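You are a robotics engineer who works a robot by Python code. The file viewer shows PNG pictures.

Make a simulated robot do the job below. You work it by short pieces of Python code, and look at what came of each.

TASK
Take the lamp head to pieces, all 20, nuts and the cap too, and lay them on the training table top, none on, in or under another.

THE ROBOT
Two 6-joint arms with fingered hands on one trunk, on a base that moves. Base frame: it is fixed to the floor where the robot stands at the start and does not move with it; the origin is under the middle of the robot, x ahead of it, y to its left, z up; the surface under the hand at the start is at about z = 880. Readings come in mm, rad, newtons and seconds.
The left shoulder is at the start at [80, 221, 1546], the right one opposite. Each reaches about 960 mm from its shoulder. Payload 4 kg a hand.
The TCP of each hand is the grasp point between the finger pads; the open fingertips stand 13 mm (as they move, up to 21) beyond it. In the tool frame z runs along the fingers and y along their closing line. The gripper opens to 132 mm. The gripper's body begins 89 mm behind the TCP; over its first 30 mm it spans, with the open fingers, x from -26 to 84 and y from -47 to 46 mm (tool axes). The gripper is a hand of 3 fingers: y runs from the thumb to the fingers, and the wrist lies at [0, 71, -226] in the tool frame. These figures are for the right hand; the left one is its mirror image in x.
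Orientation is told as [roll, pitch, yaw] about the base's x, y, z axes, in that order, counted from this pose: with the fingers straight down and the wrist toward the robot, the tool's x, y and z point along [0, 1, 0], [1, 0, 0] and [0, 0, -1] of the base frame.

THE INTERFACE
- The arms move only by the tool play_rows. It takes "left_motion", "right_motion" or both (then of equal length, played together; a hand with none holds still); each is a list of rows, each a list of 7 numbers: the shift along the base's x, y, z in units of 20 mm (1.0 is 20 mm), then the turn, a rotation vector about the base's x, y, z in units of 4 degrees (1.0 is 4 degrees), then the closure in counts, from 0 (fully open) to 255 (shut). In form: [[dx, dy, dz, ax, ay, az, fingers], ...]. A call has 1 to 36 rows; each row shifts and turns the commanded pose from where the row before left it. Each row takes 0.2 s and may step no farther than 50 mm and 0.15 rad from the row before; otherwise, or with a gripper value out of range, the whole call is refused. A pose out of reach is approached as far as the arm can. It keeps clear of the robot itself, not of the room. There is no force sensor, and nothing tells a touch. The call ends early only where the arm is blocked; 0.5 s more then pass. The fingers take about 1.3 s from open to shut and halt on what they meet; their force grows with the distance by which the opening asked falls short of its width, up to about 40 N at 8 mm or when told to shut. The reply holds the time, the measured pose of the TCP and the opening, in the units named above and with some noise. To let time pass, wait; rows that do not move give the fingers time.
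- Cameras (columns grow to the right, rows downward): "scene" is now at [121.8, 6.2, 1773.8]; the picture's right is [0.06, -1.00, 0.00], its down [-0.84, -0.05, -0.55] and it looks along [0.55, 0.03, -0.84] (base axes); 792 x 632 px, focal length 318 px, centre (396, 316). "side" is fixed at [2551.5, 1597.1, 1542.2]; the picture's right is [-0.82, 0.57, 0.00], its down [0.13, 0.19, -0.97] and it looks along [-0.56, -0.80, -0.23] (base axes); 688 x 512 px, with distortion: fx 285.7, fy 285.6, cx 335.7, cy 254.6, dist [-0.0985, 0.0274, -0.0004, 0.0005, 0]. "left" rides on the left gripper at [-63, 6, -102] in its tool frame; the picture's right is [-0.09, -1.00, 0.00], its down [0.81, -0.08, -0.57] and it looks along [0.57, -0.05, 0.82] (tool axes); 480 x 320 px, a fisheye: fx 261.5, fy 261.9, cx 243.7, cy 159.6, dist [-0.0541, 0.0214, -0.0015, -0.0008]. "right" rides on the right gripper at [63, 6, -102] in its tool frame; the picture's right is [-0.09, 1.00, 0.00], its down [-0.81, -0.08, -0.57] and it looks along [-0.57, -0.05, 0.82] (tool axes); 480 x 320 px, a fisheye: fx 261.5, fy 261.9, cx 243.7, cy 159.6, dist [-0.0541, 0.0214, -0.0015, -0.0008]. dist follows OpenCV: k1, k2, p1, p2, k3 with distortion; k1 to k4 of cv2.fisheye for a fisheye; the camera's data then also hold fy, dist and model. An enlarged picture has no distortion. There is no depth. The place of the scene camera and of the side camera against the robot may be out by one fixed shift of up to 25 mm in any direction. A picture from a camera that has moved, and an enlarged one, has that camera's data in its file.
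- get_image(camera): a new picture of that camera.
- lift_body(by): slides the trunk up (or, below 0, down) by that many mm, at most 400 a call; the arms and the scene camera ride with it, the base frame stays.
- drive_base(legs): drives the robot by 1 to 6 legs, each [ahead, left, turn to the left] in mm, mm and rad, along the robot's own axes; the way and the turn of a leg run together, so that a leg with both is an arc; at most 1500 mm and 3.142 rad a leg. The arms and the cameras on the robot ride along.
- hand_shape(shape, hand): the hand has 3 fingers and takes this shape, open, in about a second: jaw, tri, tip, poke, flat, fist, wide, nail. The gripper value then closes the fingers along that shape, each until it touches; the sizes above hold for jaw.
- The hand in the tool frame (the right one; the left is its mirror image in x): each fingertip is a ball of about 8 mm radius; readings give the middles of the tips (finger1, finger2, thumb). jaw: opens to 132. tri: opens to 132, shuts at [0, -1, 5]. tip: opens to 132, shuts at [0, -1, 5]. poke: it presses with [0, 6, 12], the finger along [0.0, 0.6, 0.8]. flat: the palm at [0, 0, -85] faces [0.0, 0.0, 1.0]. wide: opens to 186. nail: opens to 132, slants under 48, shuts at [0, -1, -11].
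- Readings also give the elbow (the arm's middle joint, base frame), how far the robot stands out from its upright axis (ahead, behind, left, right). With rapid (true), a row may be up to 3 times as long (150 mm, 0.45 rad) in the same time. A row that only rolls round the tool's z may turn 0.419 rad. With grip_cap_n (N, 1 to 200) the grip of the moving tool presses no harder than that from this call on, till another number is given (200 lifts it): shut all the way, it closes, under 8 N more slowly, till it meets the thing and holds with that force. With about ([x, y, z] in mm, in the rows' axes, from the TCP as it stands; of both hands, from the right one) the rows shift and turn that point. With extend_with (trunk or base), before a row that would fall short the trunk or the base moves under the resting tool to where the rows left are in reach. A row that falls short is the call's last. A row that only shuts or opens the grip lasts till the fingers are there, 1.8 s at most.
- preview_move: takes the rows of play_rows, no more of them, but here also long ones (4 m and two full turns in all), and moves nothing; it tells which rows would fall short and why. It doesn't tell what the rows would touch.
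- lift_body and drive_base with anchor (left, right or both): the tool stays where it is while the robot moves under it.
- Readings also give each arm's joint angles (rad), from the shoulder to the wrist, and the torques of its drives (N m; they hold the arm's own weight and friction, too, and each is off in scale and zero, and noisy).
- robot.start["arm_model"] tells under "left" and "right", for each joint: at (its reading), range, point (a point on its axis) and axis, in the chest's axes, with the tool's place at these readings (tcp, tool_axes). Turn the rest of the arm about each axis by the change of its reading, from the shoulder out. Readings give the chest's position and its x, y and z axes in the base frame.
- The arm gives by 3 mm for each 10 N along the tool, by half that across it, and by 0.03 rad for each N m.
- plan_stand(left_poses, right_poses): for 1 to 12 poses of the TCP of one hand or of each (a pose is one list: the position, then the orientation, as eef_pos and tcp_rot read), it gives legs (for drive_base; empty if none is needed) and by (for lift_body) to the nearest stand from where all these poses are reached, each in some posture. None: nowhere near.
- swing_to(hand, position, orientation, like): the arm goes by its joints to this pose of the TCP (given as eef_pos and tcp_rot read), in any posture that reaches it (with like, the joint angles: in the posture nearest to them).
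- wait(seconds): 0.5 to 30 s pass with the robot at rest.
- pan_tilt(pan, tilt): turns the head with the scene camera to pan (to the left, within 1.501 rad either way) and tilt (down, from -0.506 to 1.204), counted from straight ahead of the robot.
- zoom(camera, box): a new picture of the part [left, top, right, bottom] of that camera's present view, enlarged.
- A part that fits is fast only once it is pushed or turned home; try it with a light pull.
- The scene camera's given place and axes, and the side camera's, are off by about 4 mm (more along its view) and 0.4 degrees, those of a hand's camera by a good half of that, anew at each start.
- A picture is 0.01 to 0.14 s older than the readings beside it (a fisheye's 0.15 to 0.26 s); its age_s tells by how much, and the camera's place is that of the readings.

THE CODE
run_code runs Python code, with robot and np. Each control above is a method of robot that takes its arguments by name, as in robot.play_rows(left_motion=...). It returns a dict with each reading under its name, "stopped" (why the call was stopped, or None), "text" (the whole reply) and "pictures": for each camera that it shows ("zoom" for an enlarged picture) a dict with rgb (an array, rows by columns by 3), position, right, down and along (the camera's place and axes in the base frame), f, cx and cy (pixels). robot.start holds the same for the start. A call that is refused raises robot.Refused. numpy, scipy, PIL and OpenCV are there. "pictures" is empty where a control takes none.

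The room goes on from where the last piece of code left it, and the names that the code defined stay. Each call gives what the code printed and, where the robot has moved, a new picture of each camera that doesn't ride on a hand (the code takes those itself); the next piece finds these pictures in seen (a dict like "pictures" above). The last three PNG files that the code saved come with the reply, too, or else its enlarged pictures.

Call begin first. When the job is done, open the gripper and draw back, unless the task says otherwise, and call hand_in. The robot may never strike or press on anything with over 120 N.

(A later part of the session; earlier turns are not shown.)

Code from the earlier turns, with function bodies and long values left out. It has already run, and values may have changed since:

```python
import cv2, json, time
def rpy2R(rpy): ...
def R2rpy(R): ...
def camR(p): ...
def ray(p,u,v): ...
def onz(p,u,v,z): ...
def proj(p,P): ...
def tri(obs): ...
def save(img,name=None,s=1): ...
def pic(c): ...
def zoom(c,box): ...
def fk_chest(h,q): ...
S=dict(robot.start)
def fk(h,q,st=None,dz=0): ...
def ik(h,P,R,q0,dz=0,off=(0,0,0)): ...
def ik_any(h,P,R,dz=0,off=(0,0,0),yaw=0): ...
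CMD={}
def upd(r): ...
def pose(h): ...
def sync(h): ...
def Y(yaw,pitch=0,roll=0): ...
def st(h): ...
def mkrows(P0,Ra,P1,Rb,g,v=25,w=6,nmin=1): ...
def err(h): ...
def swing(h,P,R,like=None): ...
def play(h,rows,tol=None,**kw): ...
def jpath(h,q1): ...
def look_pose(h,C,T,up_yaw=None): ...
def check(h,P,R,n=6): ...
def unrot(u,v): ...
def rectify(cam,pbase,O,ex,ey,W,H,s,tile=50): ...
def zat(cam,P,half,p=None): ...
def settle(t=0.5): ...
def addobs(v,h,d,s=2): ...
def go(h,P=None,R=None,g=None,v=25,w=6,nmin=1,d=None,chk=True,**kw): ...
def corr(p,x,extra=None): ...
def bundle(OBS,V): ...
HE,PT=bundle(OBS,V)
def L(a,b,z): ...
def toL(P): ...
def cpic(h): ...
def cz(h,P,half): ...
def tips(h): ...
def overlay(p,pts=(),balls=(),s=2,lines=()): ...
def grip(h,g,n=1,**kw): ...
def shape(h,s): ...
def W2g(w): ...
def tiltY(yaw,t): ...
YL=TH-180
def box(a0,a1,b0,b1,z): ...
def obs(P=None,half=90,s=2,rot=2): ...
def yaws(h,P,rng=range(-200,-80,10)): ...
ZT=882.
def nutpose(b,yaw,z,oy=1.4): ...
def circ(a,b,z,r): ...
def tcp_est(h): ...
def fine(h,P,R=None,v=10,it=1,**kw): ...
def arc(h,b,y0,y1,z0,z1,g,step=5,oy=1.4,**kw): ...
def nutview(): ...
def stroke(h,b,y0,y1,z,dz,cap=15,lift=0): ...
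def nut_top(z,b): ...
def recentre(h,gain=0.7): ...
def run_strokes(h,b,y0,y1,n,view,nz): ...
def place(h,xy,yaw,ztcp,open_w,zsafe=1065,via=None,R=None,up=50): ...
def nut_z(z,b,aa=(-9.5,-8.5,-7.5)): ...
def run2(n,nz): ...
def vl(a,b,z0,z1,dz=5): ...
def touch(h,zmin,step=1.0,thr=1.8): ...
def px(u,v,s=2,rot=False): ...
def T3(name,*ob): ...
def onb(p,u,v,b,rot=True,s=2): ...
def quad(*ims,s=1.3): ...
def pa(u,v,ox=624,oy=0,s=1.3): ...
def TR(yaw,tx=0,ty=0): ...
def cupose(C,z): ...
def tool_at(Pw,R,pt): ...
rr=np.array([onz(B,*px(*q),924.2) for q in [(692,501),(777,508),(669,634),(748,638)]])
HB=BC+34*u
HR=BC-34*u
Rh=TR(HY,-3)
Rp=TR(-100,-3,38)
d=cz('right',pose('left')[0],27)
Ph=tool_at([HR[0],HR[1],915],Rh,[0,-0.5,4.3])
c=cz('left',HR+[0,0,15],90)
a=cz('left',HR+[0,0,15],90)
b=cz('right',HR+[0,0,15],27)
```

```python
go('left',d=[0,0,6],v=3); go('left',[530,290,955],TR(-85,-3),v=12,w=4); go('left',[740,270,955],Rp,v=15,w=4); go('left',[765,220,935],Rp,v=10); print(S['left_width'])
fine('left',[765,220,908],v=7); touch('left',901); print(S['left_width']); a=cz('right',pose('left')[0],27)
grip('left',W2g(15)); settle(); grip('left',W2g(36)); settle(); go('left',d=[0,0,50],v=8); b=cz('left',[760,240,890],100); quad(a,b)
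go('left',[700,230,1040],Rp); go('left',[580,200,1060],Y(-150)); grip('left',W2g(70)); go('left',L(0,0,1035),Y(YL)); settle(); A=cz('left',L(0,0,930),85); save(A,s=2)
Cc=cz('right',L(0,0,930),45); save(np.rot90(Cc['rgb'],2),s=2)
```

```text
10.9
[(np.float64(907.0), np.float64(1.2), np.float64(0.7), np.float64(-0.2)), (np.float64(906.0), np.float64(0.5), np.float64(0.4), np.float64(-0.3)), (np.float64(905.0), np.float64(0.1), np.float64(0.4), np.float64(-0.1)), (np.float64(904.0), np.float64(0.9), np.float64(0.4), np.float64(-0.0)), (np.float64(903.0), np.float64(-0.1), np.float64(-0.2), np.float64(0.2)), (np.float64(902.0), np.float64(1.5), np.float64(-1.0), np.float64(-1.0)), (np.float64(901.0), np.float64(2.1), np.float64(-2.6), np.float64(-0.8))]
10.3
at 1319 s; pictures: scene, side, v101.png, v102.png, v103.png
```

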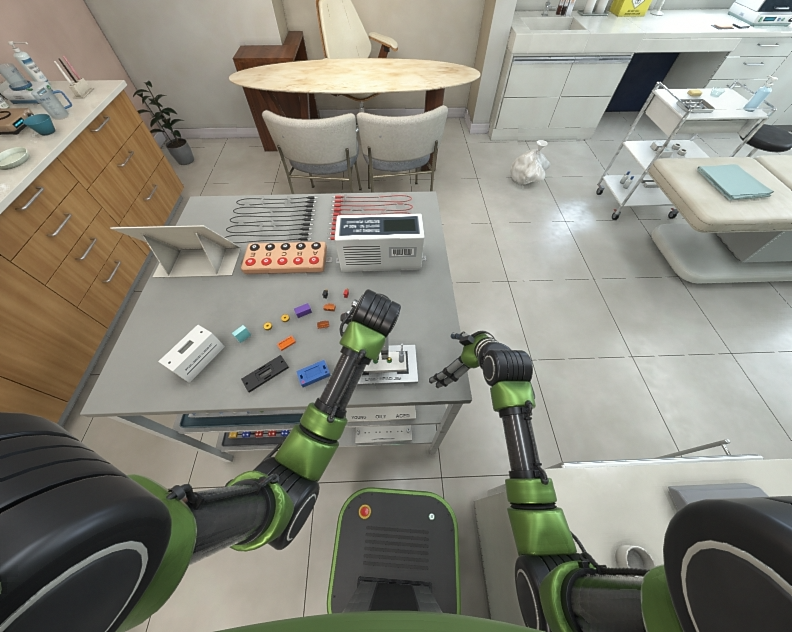

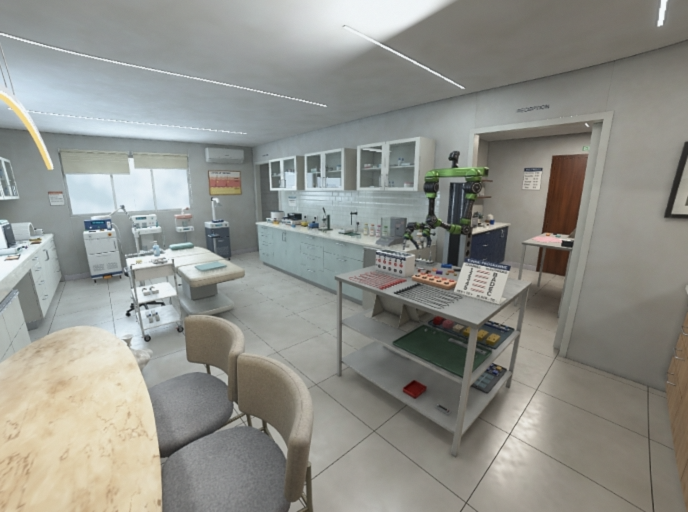

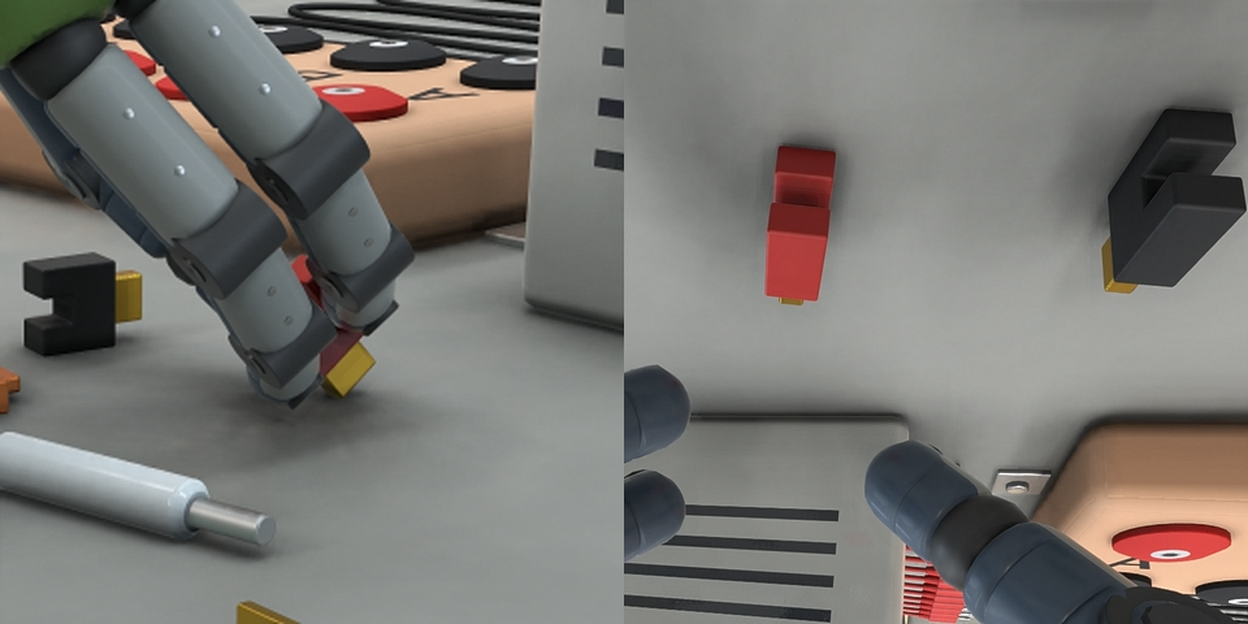

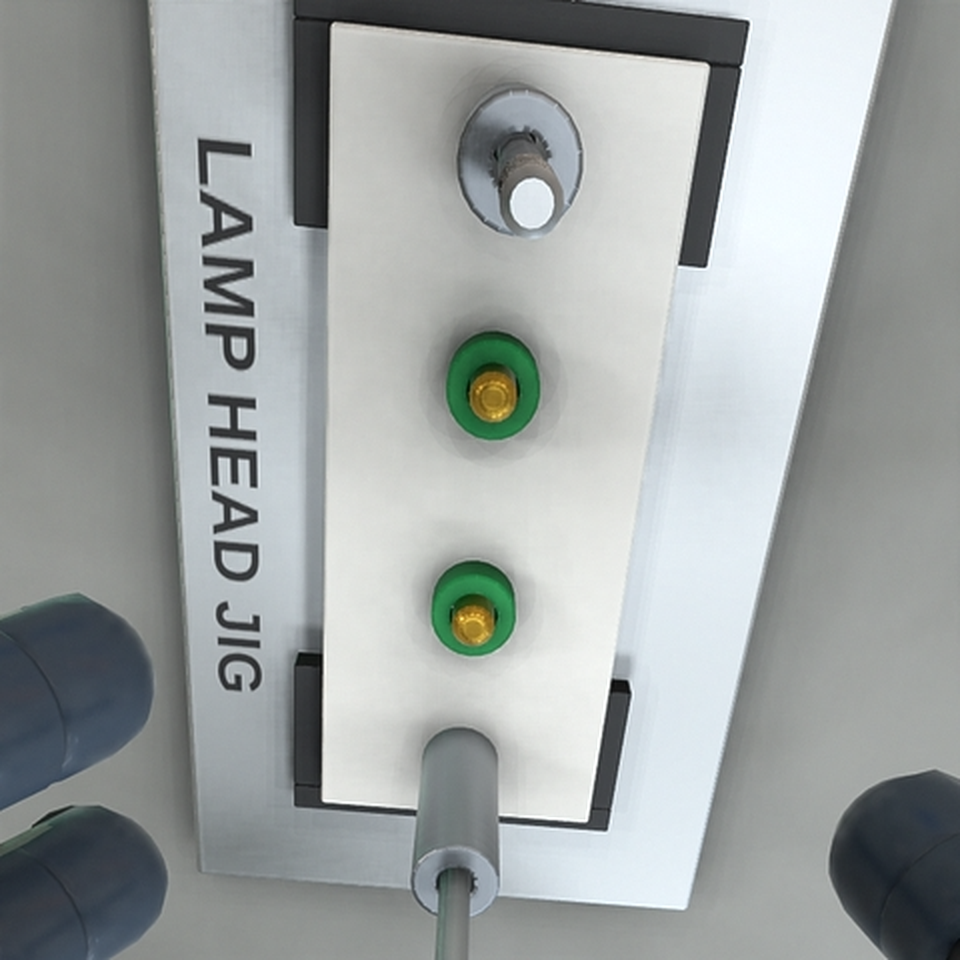

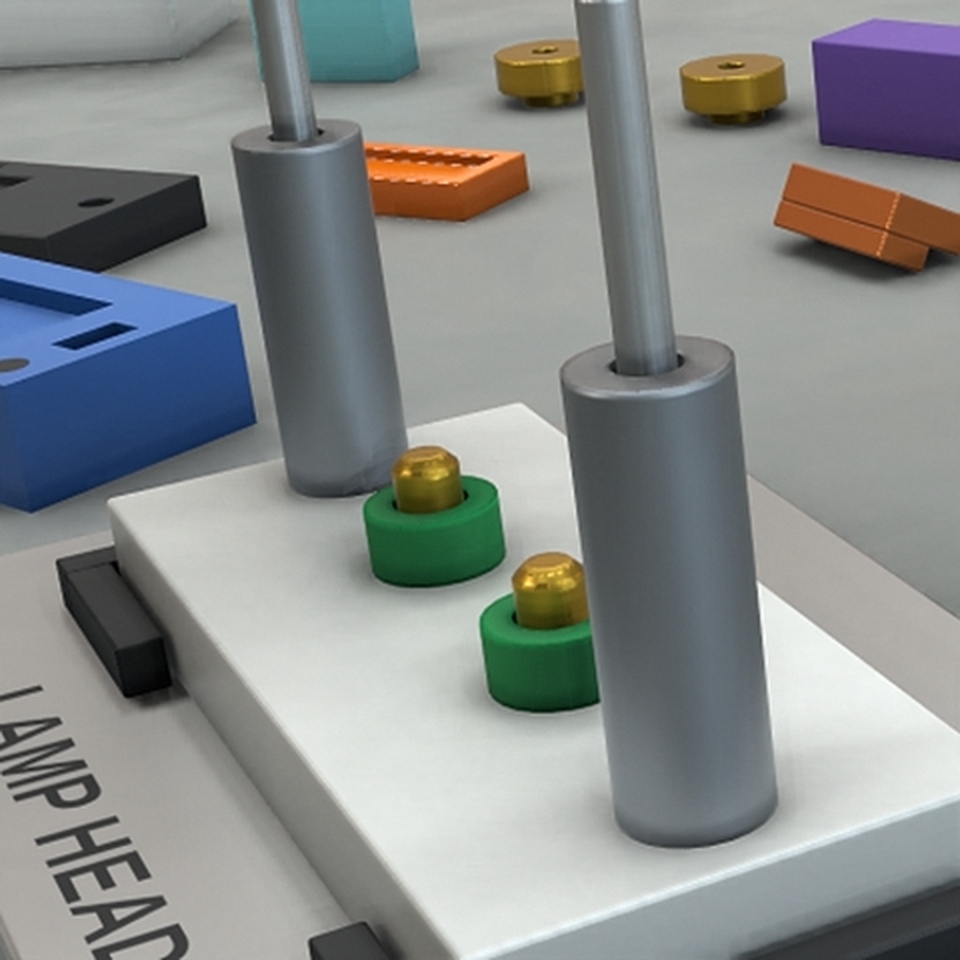

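```python
SL=T3('spL',(A,520,162,0),(Cc,296,136,1)); SR=T3('spR',(A,456,881,0),(Cc,647,367,1))
EL=T3('sealL',(A,493,387,0),(Cc,431,495,1)); T3('nipL',(A,493,398,0),(Cc,427,452,1)); T3('nipR',(A,473,625,0),(Cc,551,559,1))
for q in [(446,387),(540,387),(432,610),(516,612)]: print(toL(onz(A,*px(*q),920.5)))
print(onb(Cc,437,587,10),onb(Cc,434,515,10))
for q in [(331,22),(710,64),(321,801),(590,822)]: print(toL(onz(A,*px(*q),912.5)))
Rs=TR(YL,-4); grip('left',W2g(22))
def sp_pose(Sx,z): return tool_at([Sx[0],Sx[1],z],Rs,[0,2.5,4.3])
print(fine('left',sp_pose(SL,1025),Rs,it=2)); a=cz('left',[SL[0],SL[1],1000],90)
go('left',sp_pose(SL,970),v=8); settle(); print(recentre('left',0.6)); go('left',sp_pose(SL,948),v=5); settle(); b=cz('left',SL,90); print(err('left')); quad(a,b)
```

```text
spL [ -1.12  55.04 959.44] [0.46, 0.46]
spR [ -0.47 -54.33 958.58] [0.67, 0.67]
sealL [ -0.82  20.79 921.59] [0.64, 0.64]
nipL [ -0.74  20.24 927.29] [0.7, 0.7]
nipR [ -0.49 -19.1  926.94] [0.88, 0.88]
[ -9.28  20.01 920.5 ]
[  6.47  21.46 920.5 ]
[ -9.04 -19.16 920.5 ]
[  6.64 -18.11 920.5 ]
[ -4.15  10.   914.4 ] [ -3.23  10.   923.35]
[-30.27  67.9  912.5 ]
[ 27.34  68.02 912.5 ]
[-29.98 -66.93 912.5 ]
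[ 28.18 -66.88 912.5 ]
[ 0.42 -1.15 -0.63]
[-0.08 -0.75  0.42]
(array([-0.81,  0.64, -0.72]), array([-0.01,  0.07, -0.07]))
at 1329 s; pictures: scene, side, v104.png
```

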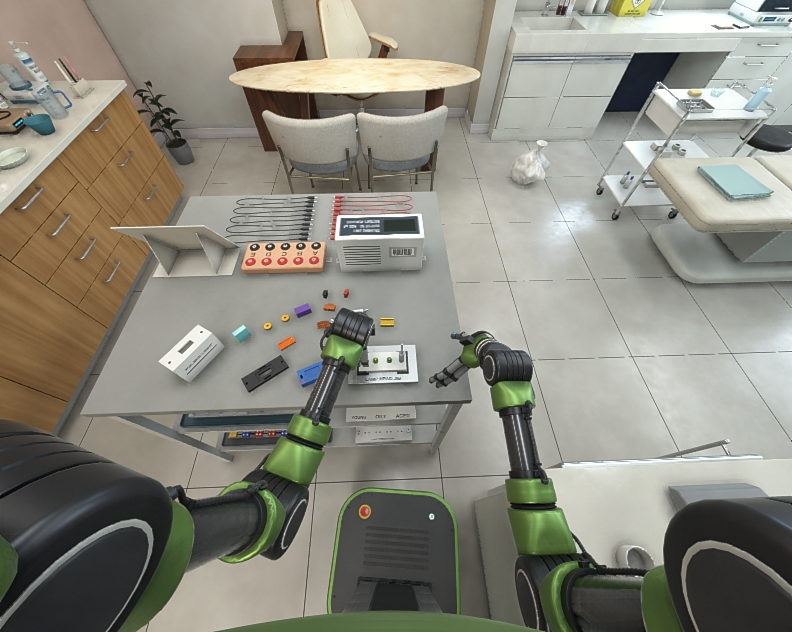

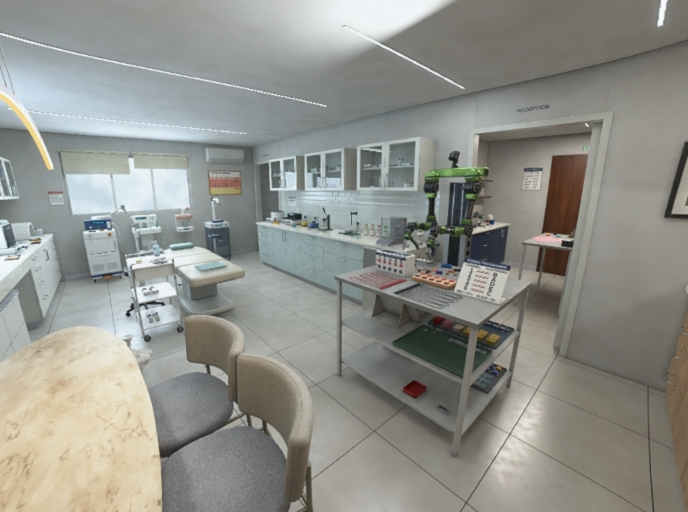

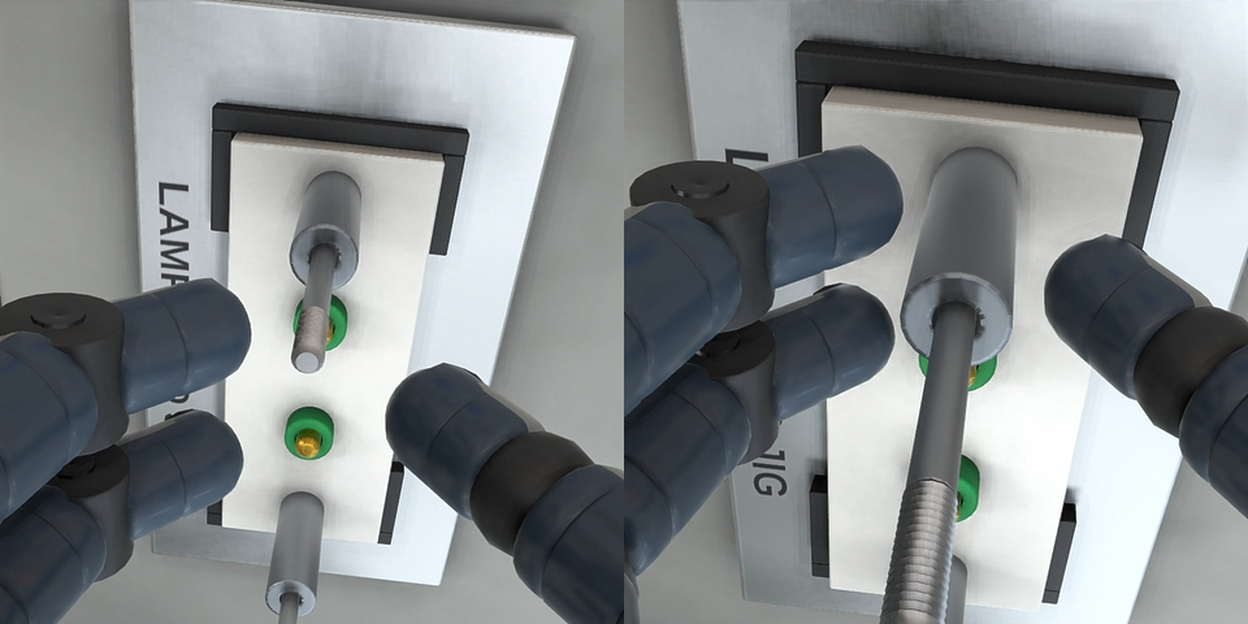

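```python
grip('left',255,grip_cap_n=8); settle(); print(S['left_width'],S['left_fingertips'],err('left')); T0=np.array(S['left_joint torques'])
a=cz('left',SL,90); b=cz('right',L(0,30,945),55)
go('left',d=[0,0,8],v=1.5); settle(); print(S['left_width'],S['left_fingertips'],err('left'),np.array(S['left_joint torques'])-T0)
c=cz('left',SL,90); d=cz('right',L(0,30,945),55); quad(a,c,b,d)
```

```text
6.7 [[-12.6, 10.0, 5.2], [12.1, 11.1, 5.1], [-0.2, -11.4, 4.3]] (array([-0.51,  0.64, -0.82]), array([-0.01,  0.07, -0.07]))
6.7 [[-12.6, 10.0, 5.2], [12.1, 11.1, 5.1], [-0.2, -11.4, 4.3]] (array([ 0.89,  1.54, -1.32]), array([-0.01,  0.07, -0.07])) [-0.13  0.79 -0.04 -0.41 -0.1   0.16 -0.06]
at 1333 s; pictures: scene, side, v105.png
```

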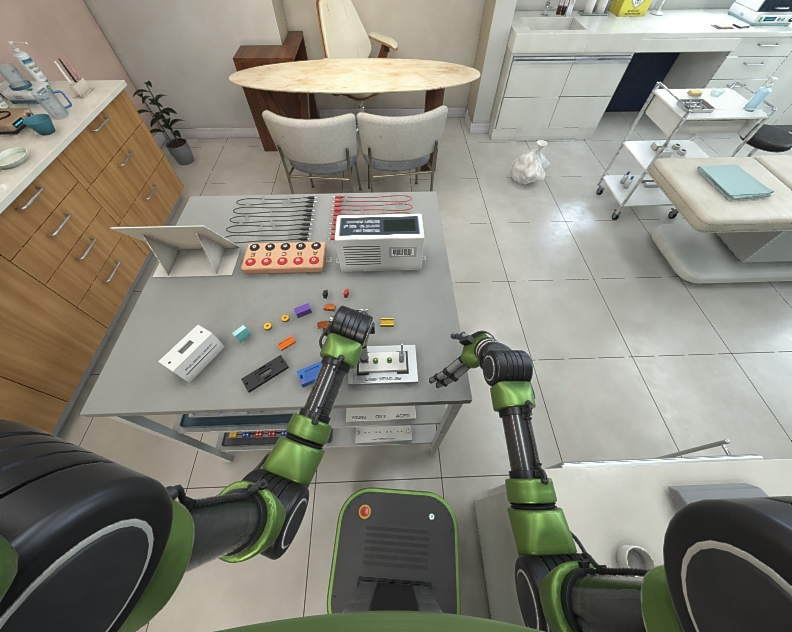

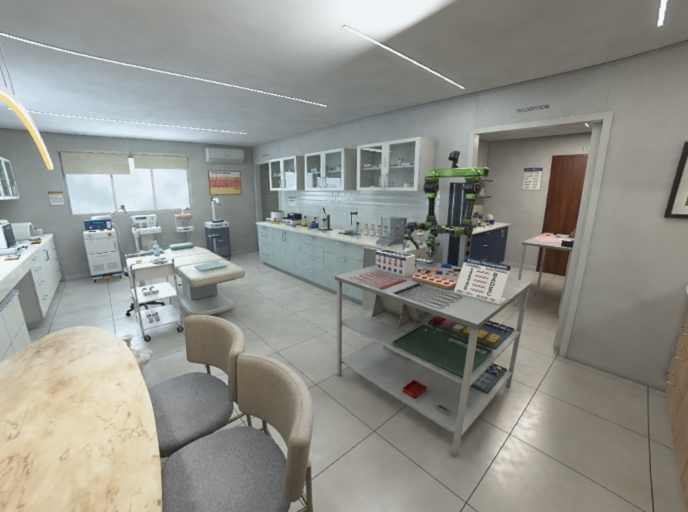

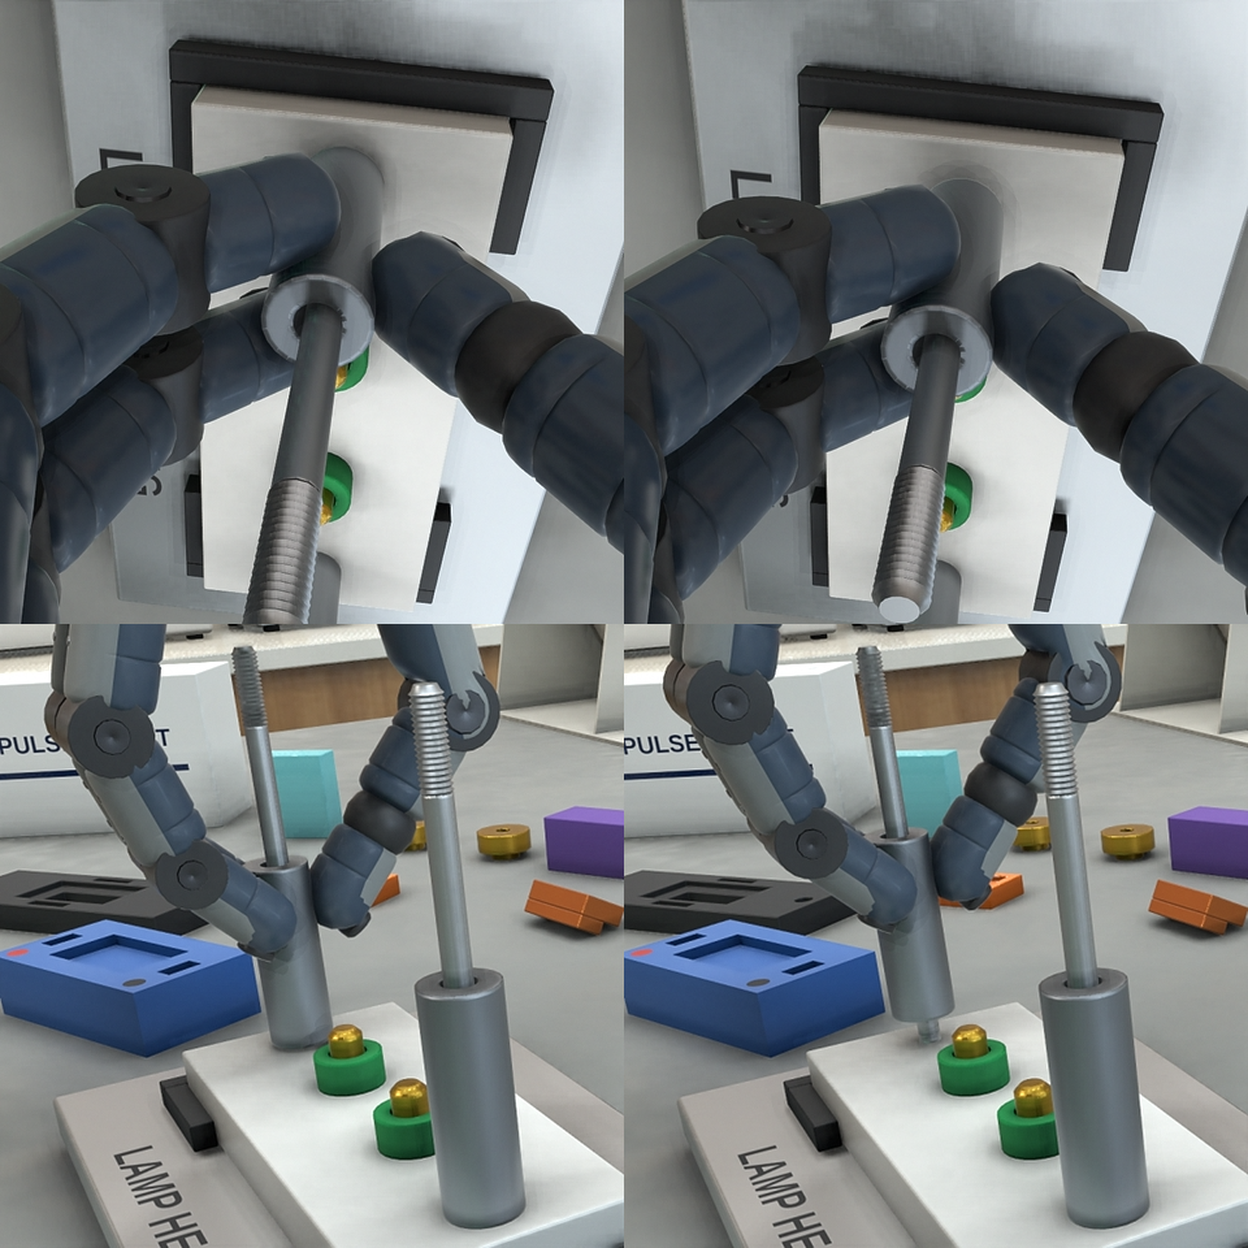

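```python
uv=proj(pic('right'),L(0,0,975))[0]; GB=[uv[0]-80,max(0,uv[1]-80),uv[0]+80,max(0,uv[1]-80)+160]
def gview():
    z=zoom('right',GB); z['tcp']=pose('right'); return corr(z,HE['right'])
def green(z):
    im=z['rgb'].astype(float); m=(im[...,1]>im[...,0]*1.8+10)&(im[...,1]>im[...,2]*1.25); ys,xs=np.nonzero(m); return np.array([xs.mean(),ys.mean(),len(xs)])
def draw_off(n,dz):
    g0=green(gview()); ims=[]
    for i in range(n):
        go('left',d=[0,0,dz],v=2.5); z=gview(); g=green(z); ims.append(z); print(err('left')[0],S['left_width'],g-g0)
        if np.abs(g-g0)[:2].max()>3: print('base moved'); break
    return ims
ims=draw_off(8,13); quad(*(ims[1::2] if len(ims)==8 else ims[-2:]))
```

```text
[-0.21 -0.36  0.28] 6.6 [  0.5  -0.4 -14. ]
[ 0.99  0.44 -1.12] 6.6 [  0.66  -2.02 -19.  ]
[-0.91  0.34 -0.02] 6.6 [0.31 0.84 1.  ]
[ 0.09  0.84 -0.12] 6.6 [  0.46   0.27 -19.  ]
[ 0.49  0.44 -0.12] 6.7 [ -0.05   0.74 -10.  ]
[ 0.79  0.54 -0.02] 6.7 [-0.13  1.09 -4.  ]
[-0.21 -0.26  0.58] 6.7 [ -0.14   1.57 -10.  ]
[ 0.89 -0.56  0.78] 6.7 [  0.02   0.22 -10.  ]
at 1345 s; pictures: scene, side, v106.png
```

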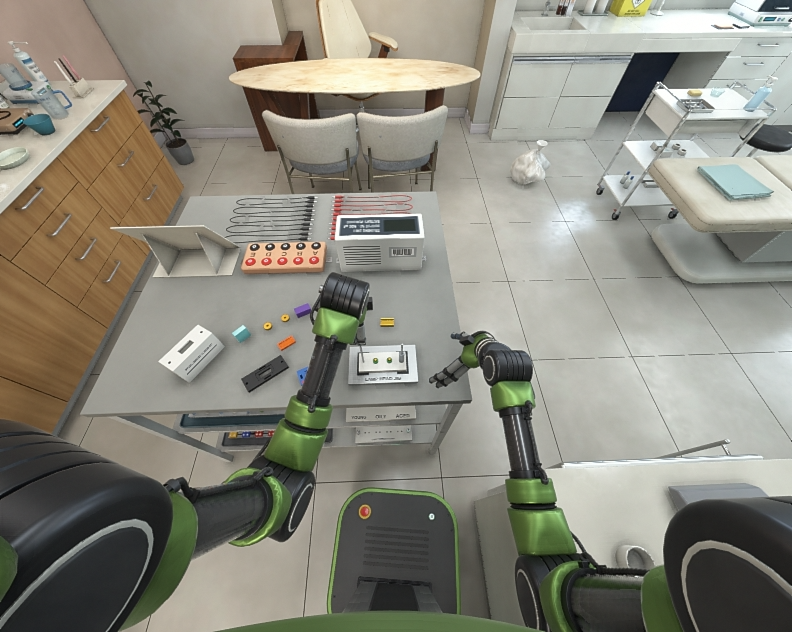

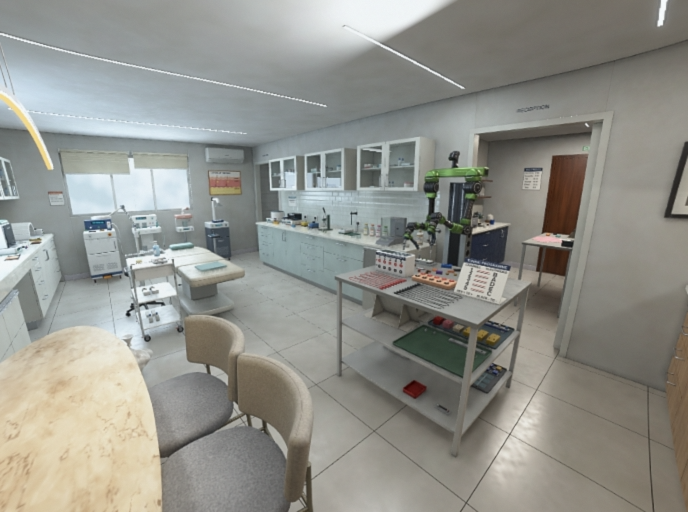

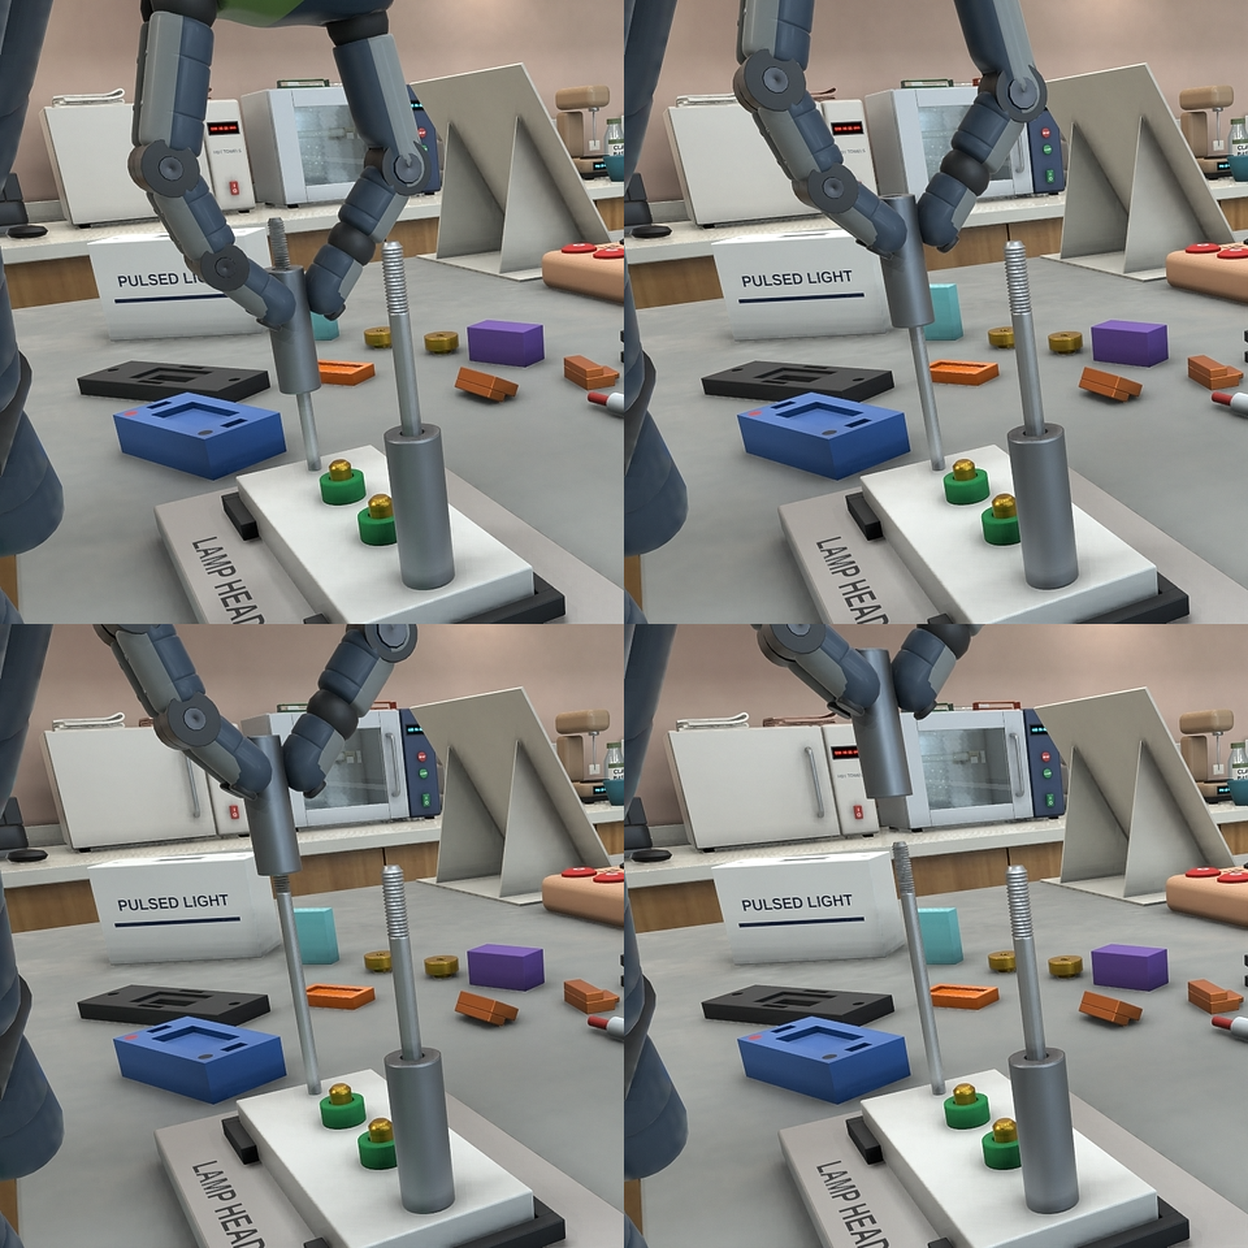

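```python
def stand_spacer(xy,yaw,via):
    R=TR(yaw,-4); go('left',d=[0,0,8],v=4)
    for P,y in via: go('left',P,TR(y,-4),v=15,w=4)
    P=tool_at([xy[0],xy[1],ZT+35.5],R,[0,2.5,4.3]); go('left',P+[0,0,50],R,v=15,w=4); print(S['left_width'])
    fine('left',P+[0,0,6],v=7); touch('left',P[2]-3); a=cz('left',[xy[0],xy[1],910],90); go('left',d=[0,0,0.5])
    grip('left',W2g(26)); settle(1); go('left',d=[0,0,55],v=6); b=cz('left',[xy[0],xy[1],910],90); return a,b
a,b=stand_spacer((535,452),-135,[([520,280,1070],-155)])
go('left',[520,280,1050],TR(-155,-4)); grip('left',W2g(22)); go('left',sp_pose(SR,1045),Rs)
print(fine('left',sp_pose(SR,1025),Rs,it=2))
go('left',sp_pose(SR,970),v=8); settle(); print(recentre('left',0.6)); go('left',sp_pose(SR,948),v=5); settle(); c=cz('left',SR,90); print(err('left')); d=cz('right',SR,50); quad(a,b,c,d)
```

```text
6.6
[(np.float64(926.6), np.float64(-1.0), np.float64(1.2), np.float64(-0.6)), (np.float64(925.6), np.float64(-0.3), np.float64(-0.2), np.float64(-0.3)), (np.float64(924.6), np.float64(0.7), np.float64(-0.2), np.float64(0.1)), (np.float64(923.6), np.float64(1.1), np.float64(0.9), np.float64(0.1)), (np.float64(922.6), np.float64(0.3), np.float64(-0.4), np.float64(-0.3)), (np.float64(921.6), np.float64(-0.4), np.float64(0.8), np.float64(-0.3)), (np.float64(920.6), np.float64(0.7), np.float64(-0.2), np.float64(0.3)), (np.float64(919.6), np.float64(0.5), np.float64(-1.0), np.float64(0.3)), (np.float64(918.6), np.float64(0.5), np.float64(-0.3), np.float64(-0.9))]
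[0.79 0.18 0.19]
[-0.21 -0.22 -1.26]
(array([ 2.47,  0.42, -0.02]), array([ 0.21,  0.2 , -0.14]))
at 1379 s; pictures: scene, side, v107.png
```

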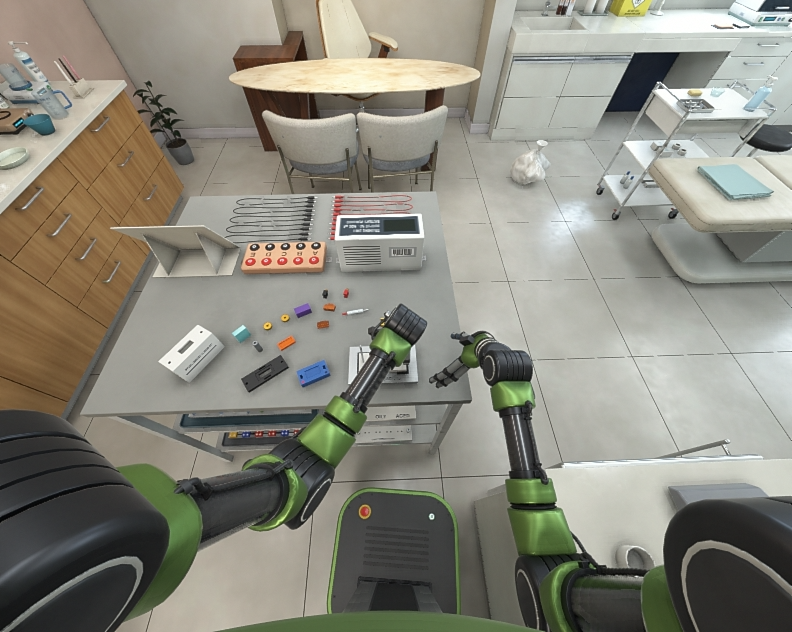

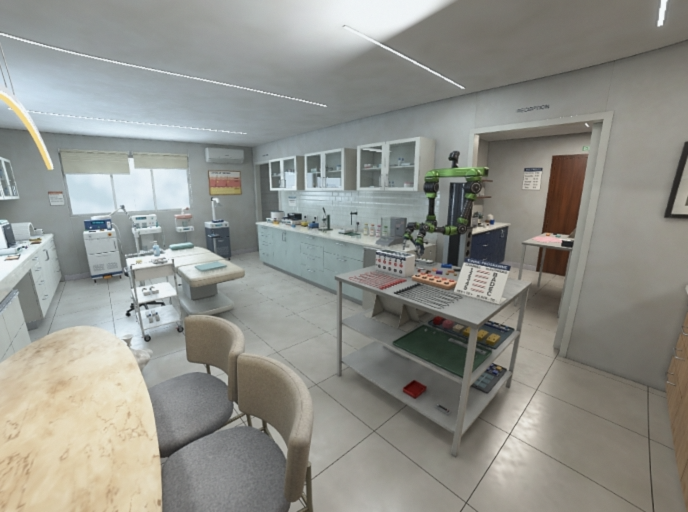

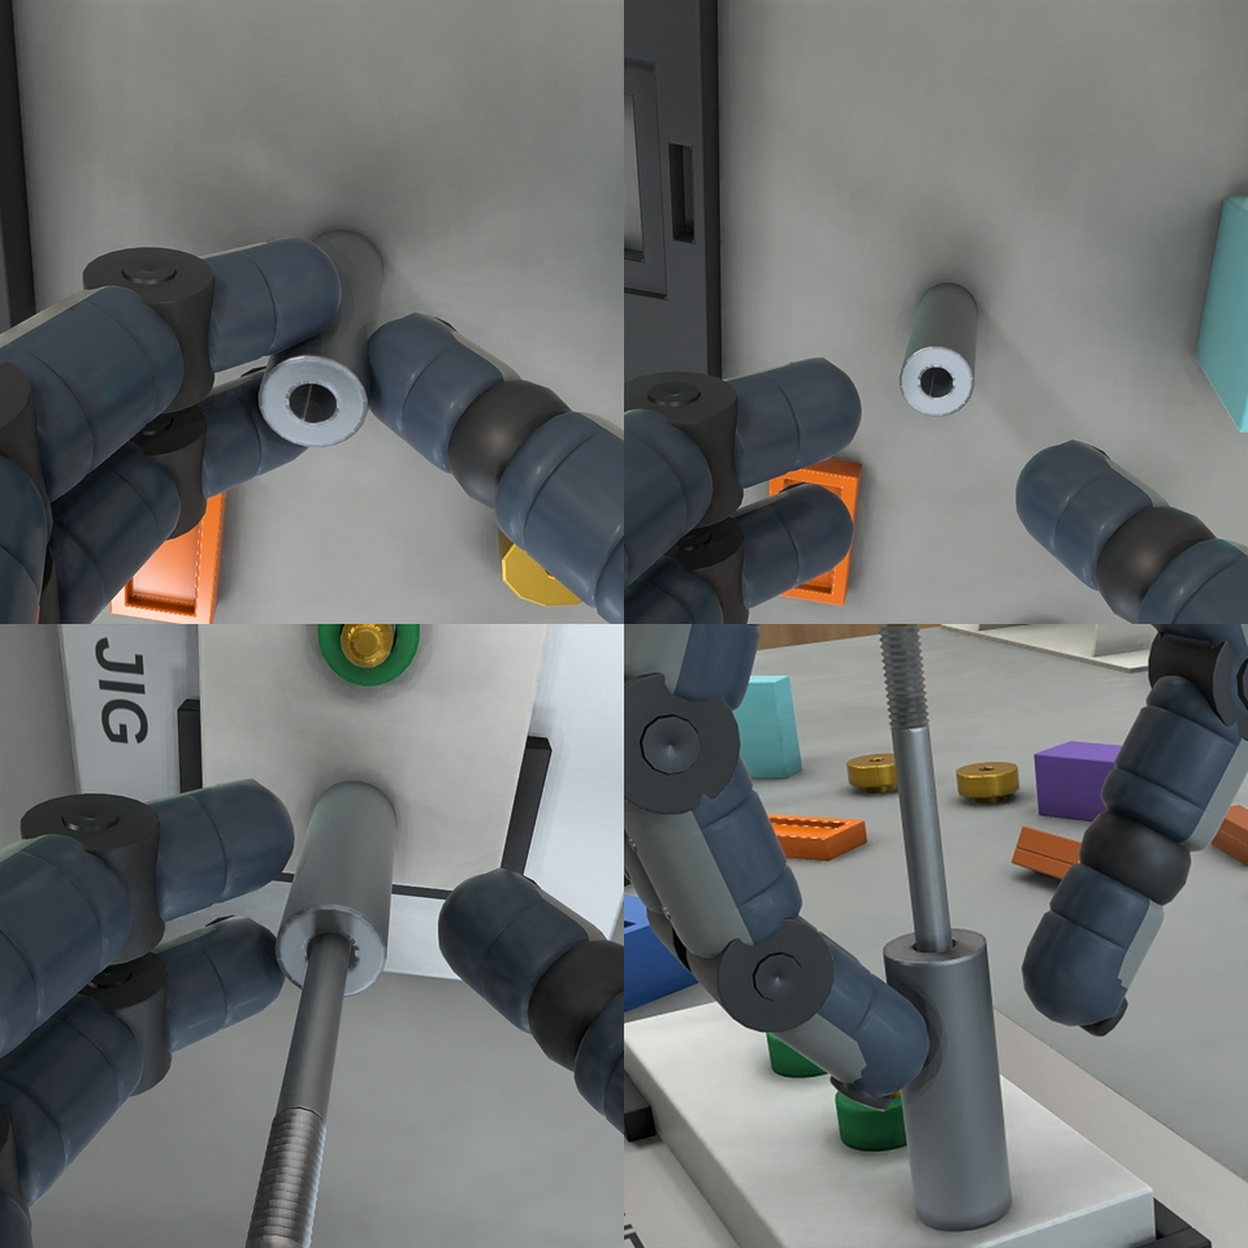

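```python
P,R=CMD['left']; CMD['left']=(P+np.array([1.7,0.2,0]),R); go('left',P); settle()
grip('left',255,grip_cap_n=8); settle(); print(S['left_width'],S['left_fingertips'],err('left')); a=cz('left',SR,90)
def green(z):
    im=z['rgb'].astype(float); m=(im[...,1]>im[...,0]*1.8+10)&(im[...,1]>im[...,2]*1.25); ys,xs=np.nonzero(m); return np.array([xs.mean(),ys.mean(),len(xs)])
def base_ref(z):
    uv=proj(z,L(-20,-60,912))[0].astype(int); return z['rgb'][max(0,uv[1]-25):uv[1]+25,uv[0]-30:uv[0]+45].astype(float).mean(2)
def draw_off(n,dz):
    r0=base_ref(gview()); ims=[]
    z0=gview()
    for i in range(n):
        go('left',d=[0,0,dz],v=2.5); z=gview(); ims.append(z)
        uv=proj(z0,L(-24,-66,910))[0].astype(int); sl=np.s_[max(0,uv[1]-22):uv[1]+22,uv[0]-30:uv[0]+30]
        sh,_=cv2.phaseCorrelate(z0['rgb'][sl].mean(2),z['rgb'][sl].mean(2),cv2.createHanningWindow(z['rgb'][sl].shape[1::-1],cv2.CV_64F))
        print(err('left')[0],S['left_width'],np.array(sh))
        if np.abs(sh).max()>3.5: print('base moved'); break
    return ims
ims=draw_off(9,12.5); quad(a,*(ims[2::3] if len(ims)==9 else ims[-1:]))
```

```text
8.1 [[-11.5, 6.3, 4.4], [11.8, 12.1, 5.0], [-0.1, -12.9, 4.0]] (array([-0.43,  0.52, -0.42]), array([ 0.21,  0.2 , -0.14]))
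[-1.13  1.32 -0.52] 7.1 [-0.35  0.08]
[0.47 0.52 0.08] 7.1 [-0.07  0.26]
[-0.03 -0.58  0.28] 7.1 [-0.07  0.3 ]
[-0.13  0.22  0.28] 7.1 [-0.21  0.29]
[0.37 0.62 1.38] 7.1 [-0.2   0.36]
[1.07 0.22 1.28] 7.1 [-0.42  0.42]
[-0.93 -1.18  0.58] 7.1 [-0.18  0.32]
[0.27 0.02 0.38] 7.1 [-0.25  0.36]
[-1.53 -0.58  1.58] 7.1 [-0.26  0.41]
at 1395 s; pictures: scene, side, v108.png
```

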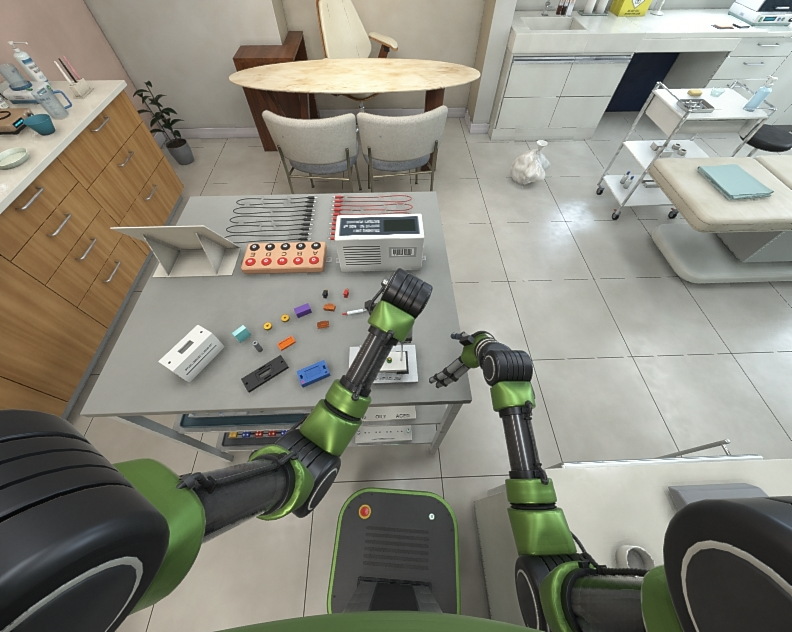

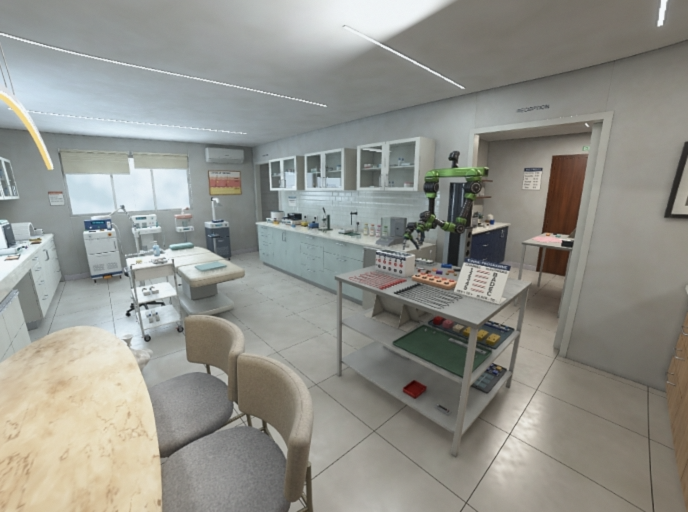

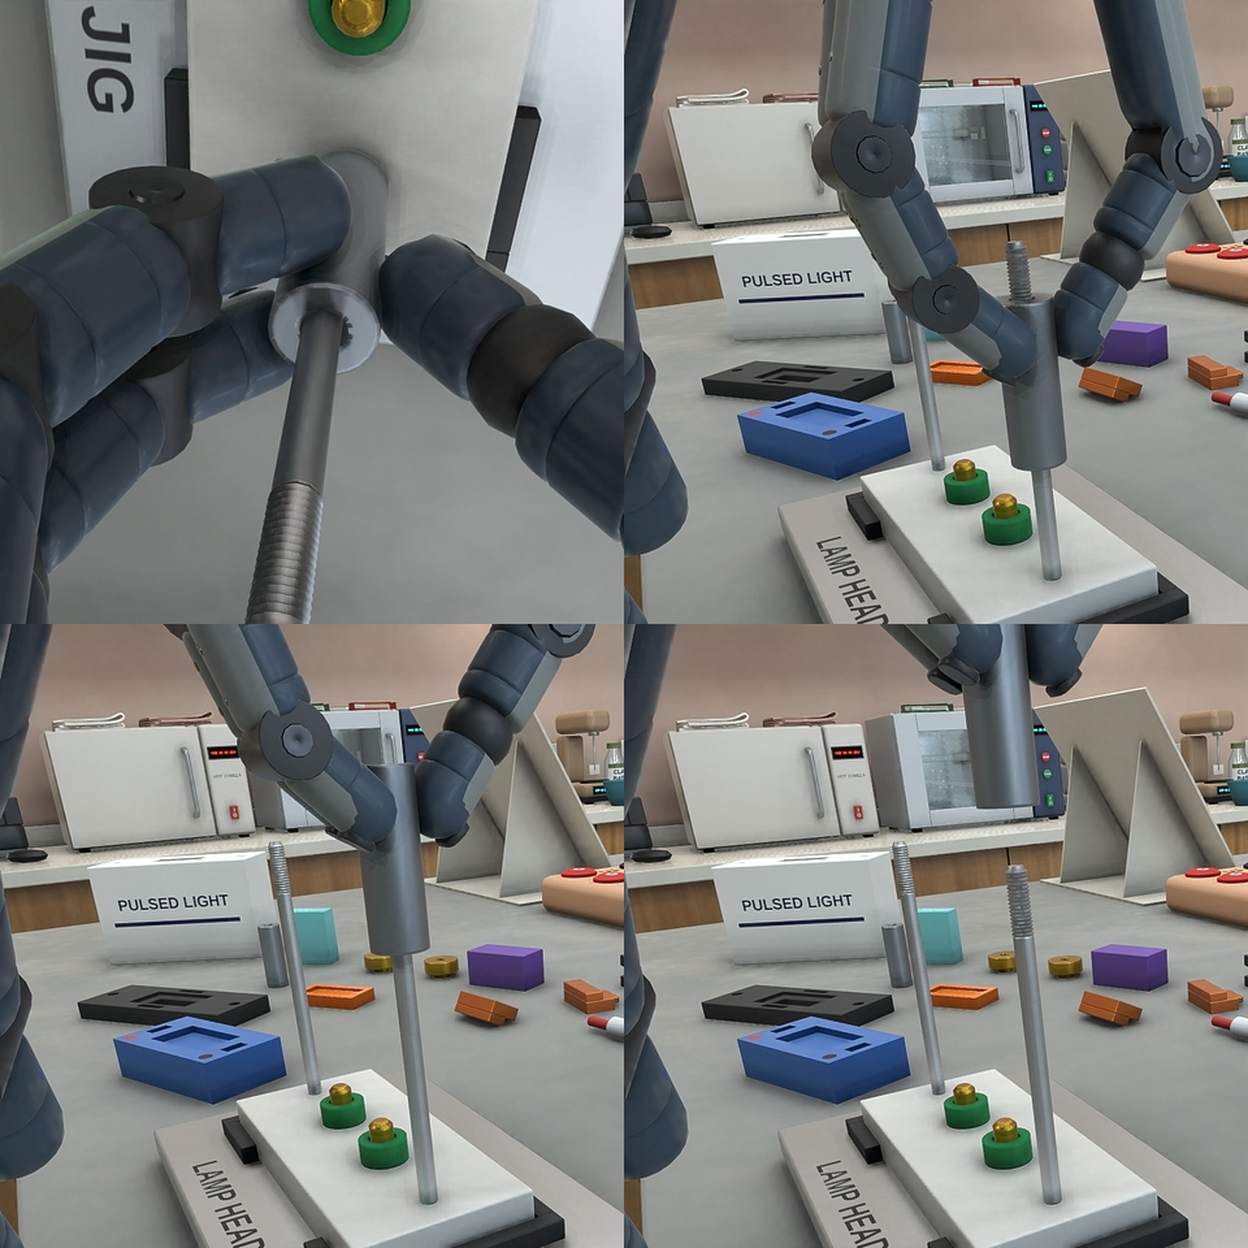

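```python
a,b=stand_spacer((620,195),-162,[([590,120,1073],-170)]); quad(a,b)
go('left',d=[0,0,70]); grip('left',W2g(22))
def se_pose(b_,z,a_=-1.0): return tool_at(L(a_,b_,z),Rs,[0,2.5,4.3])
go('left',se_pose(-19.3,1035),Rs); print(fine('left',se_pose(-19.3,950),Rs,it=2))
A=cz('left',L(0,-19,921),60); save(overlay(A,balls=tips('left'),lines=[circ(-1,-19.3,921,8)]))
```

```text
7.1
[(np.float64(926.6), np.float64(-0.5), np.float64(-0.8), np.float64(-0.1)), (np.float64(925.6), np.float64(-0.8), np.float64(1.0), np.float64(-0.3)), (np.float64(924.6), np.float64(0.1), np.float64(1.0), np.float64(-0.5)), (np.float64(923.6), np.float64(1.0), np.float64(0.3), np.float64(-0.5)), (np.float64(922.6), np.float64(-0.2), np.float64(0.1), np.float64(-0.1)), (np.float64(921.6), np.float64(-0.8), np.float64(-0.1), np.float64(-0.2)), (np.float64(920.6), np.float64(1.1), np.float64(0.0), np.float64(-0.1)), (np.float64(919.6), np.float64(2.1), np.float64(-1.6), np.float64(0.1)), (np.float64(918.6), np.float64(0.8), np.float64(-2.1), np.float64(-0.9))]
[-0.35 -0.43 -0.15]
at 1422 s; pictures: scene, side, v109.png, v110.png
```

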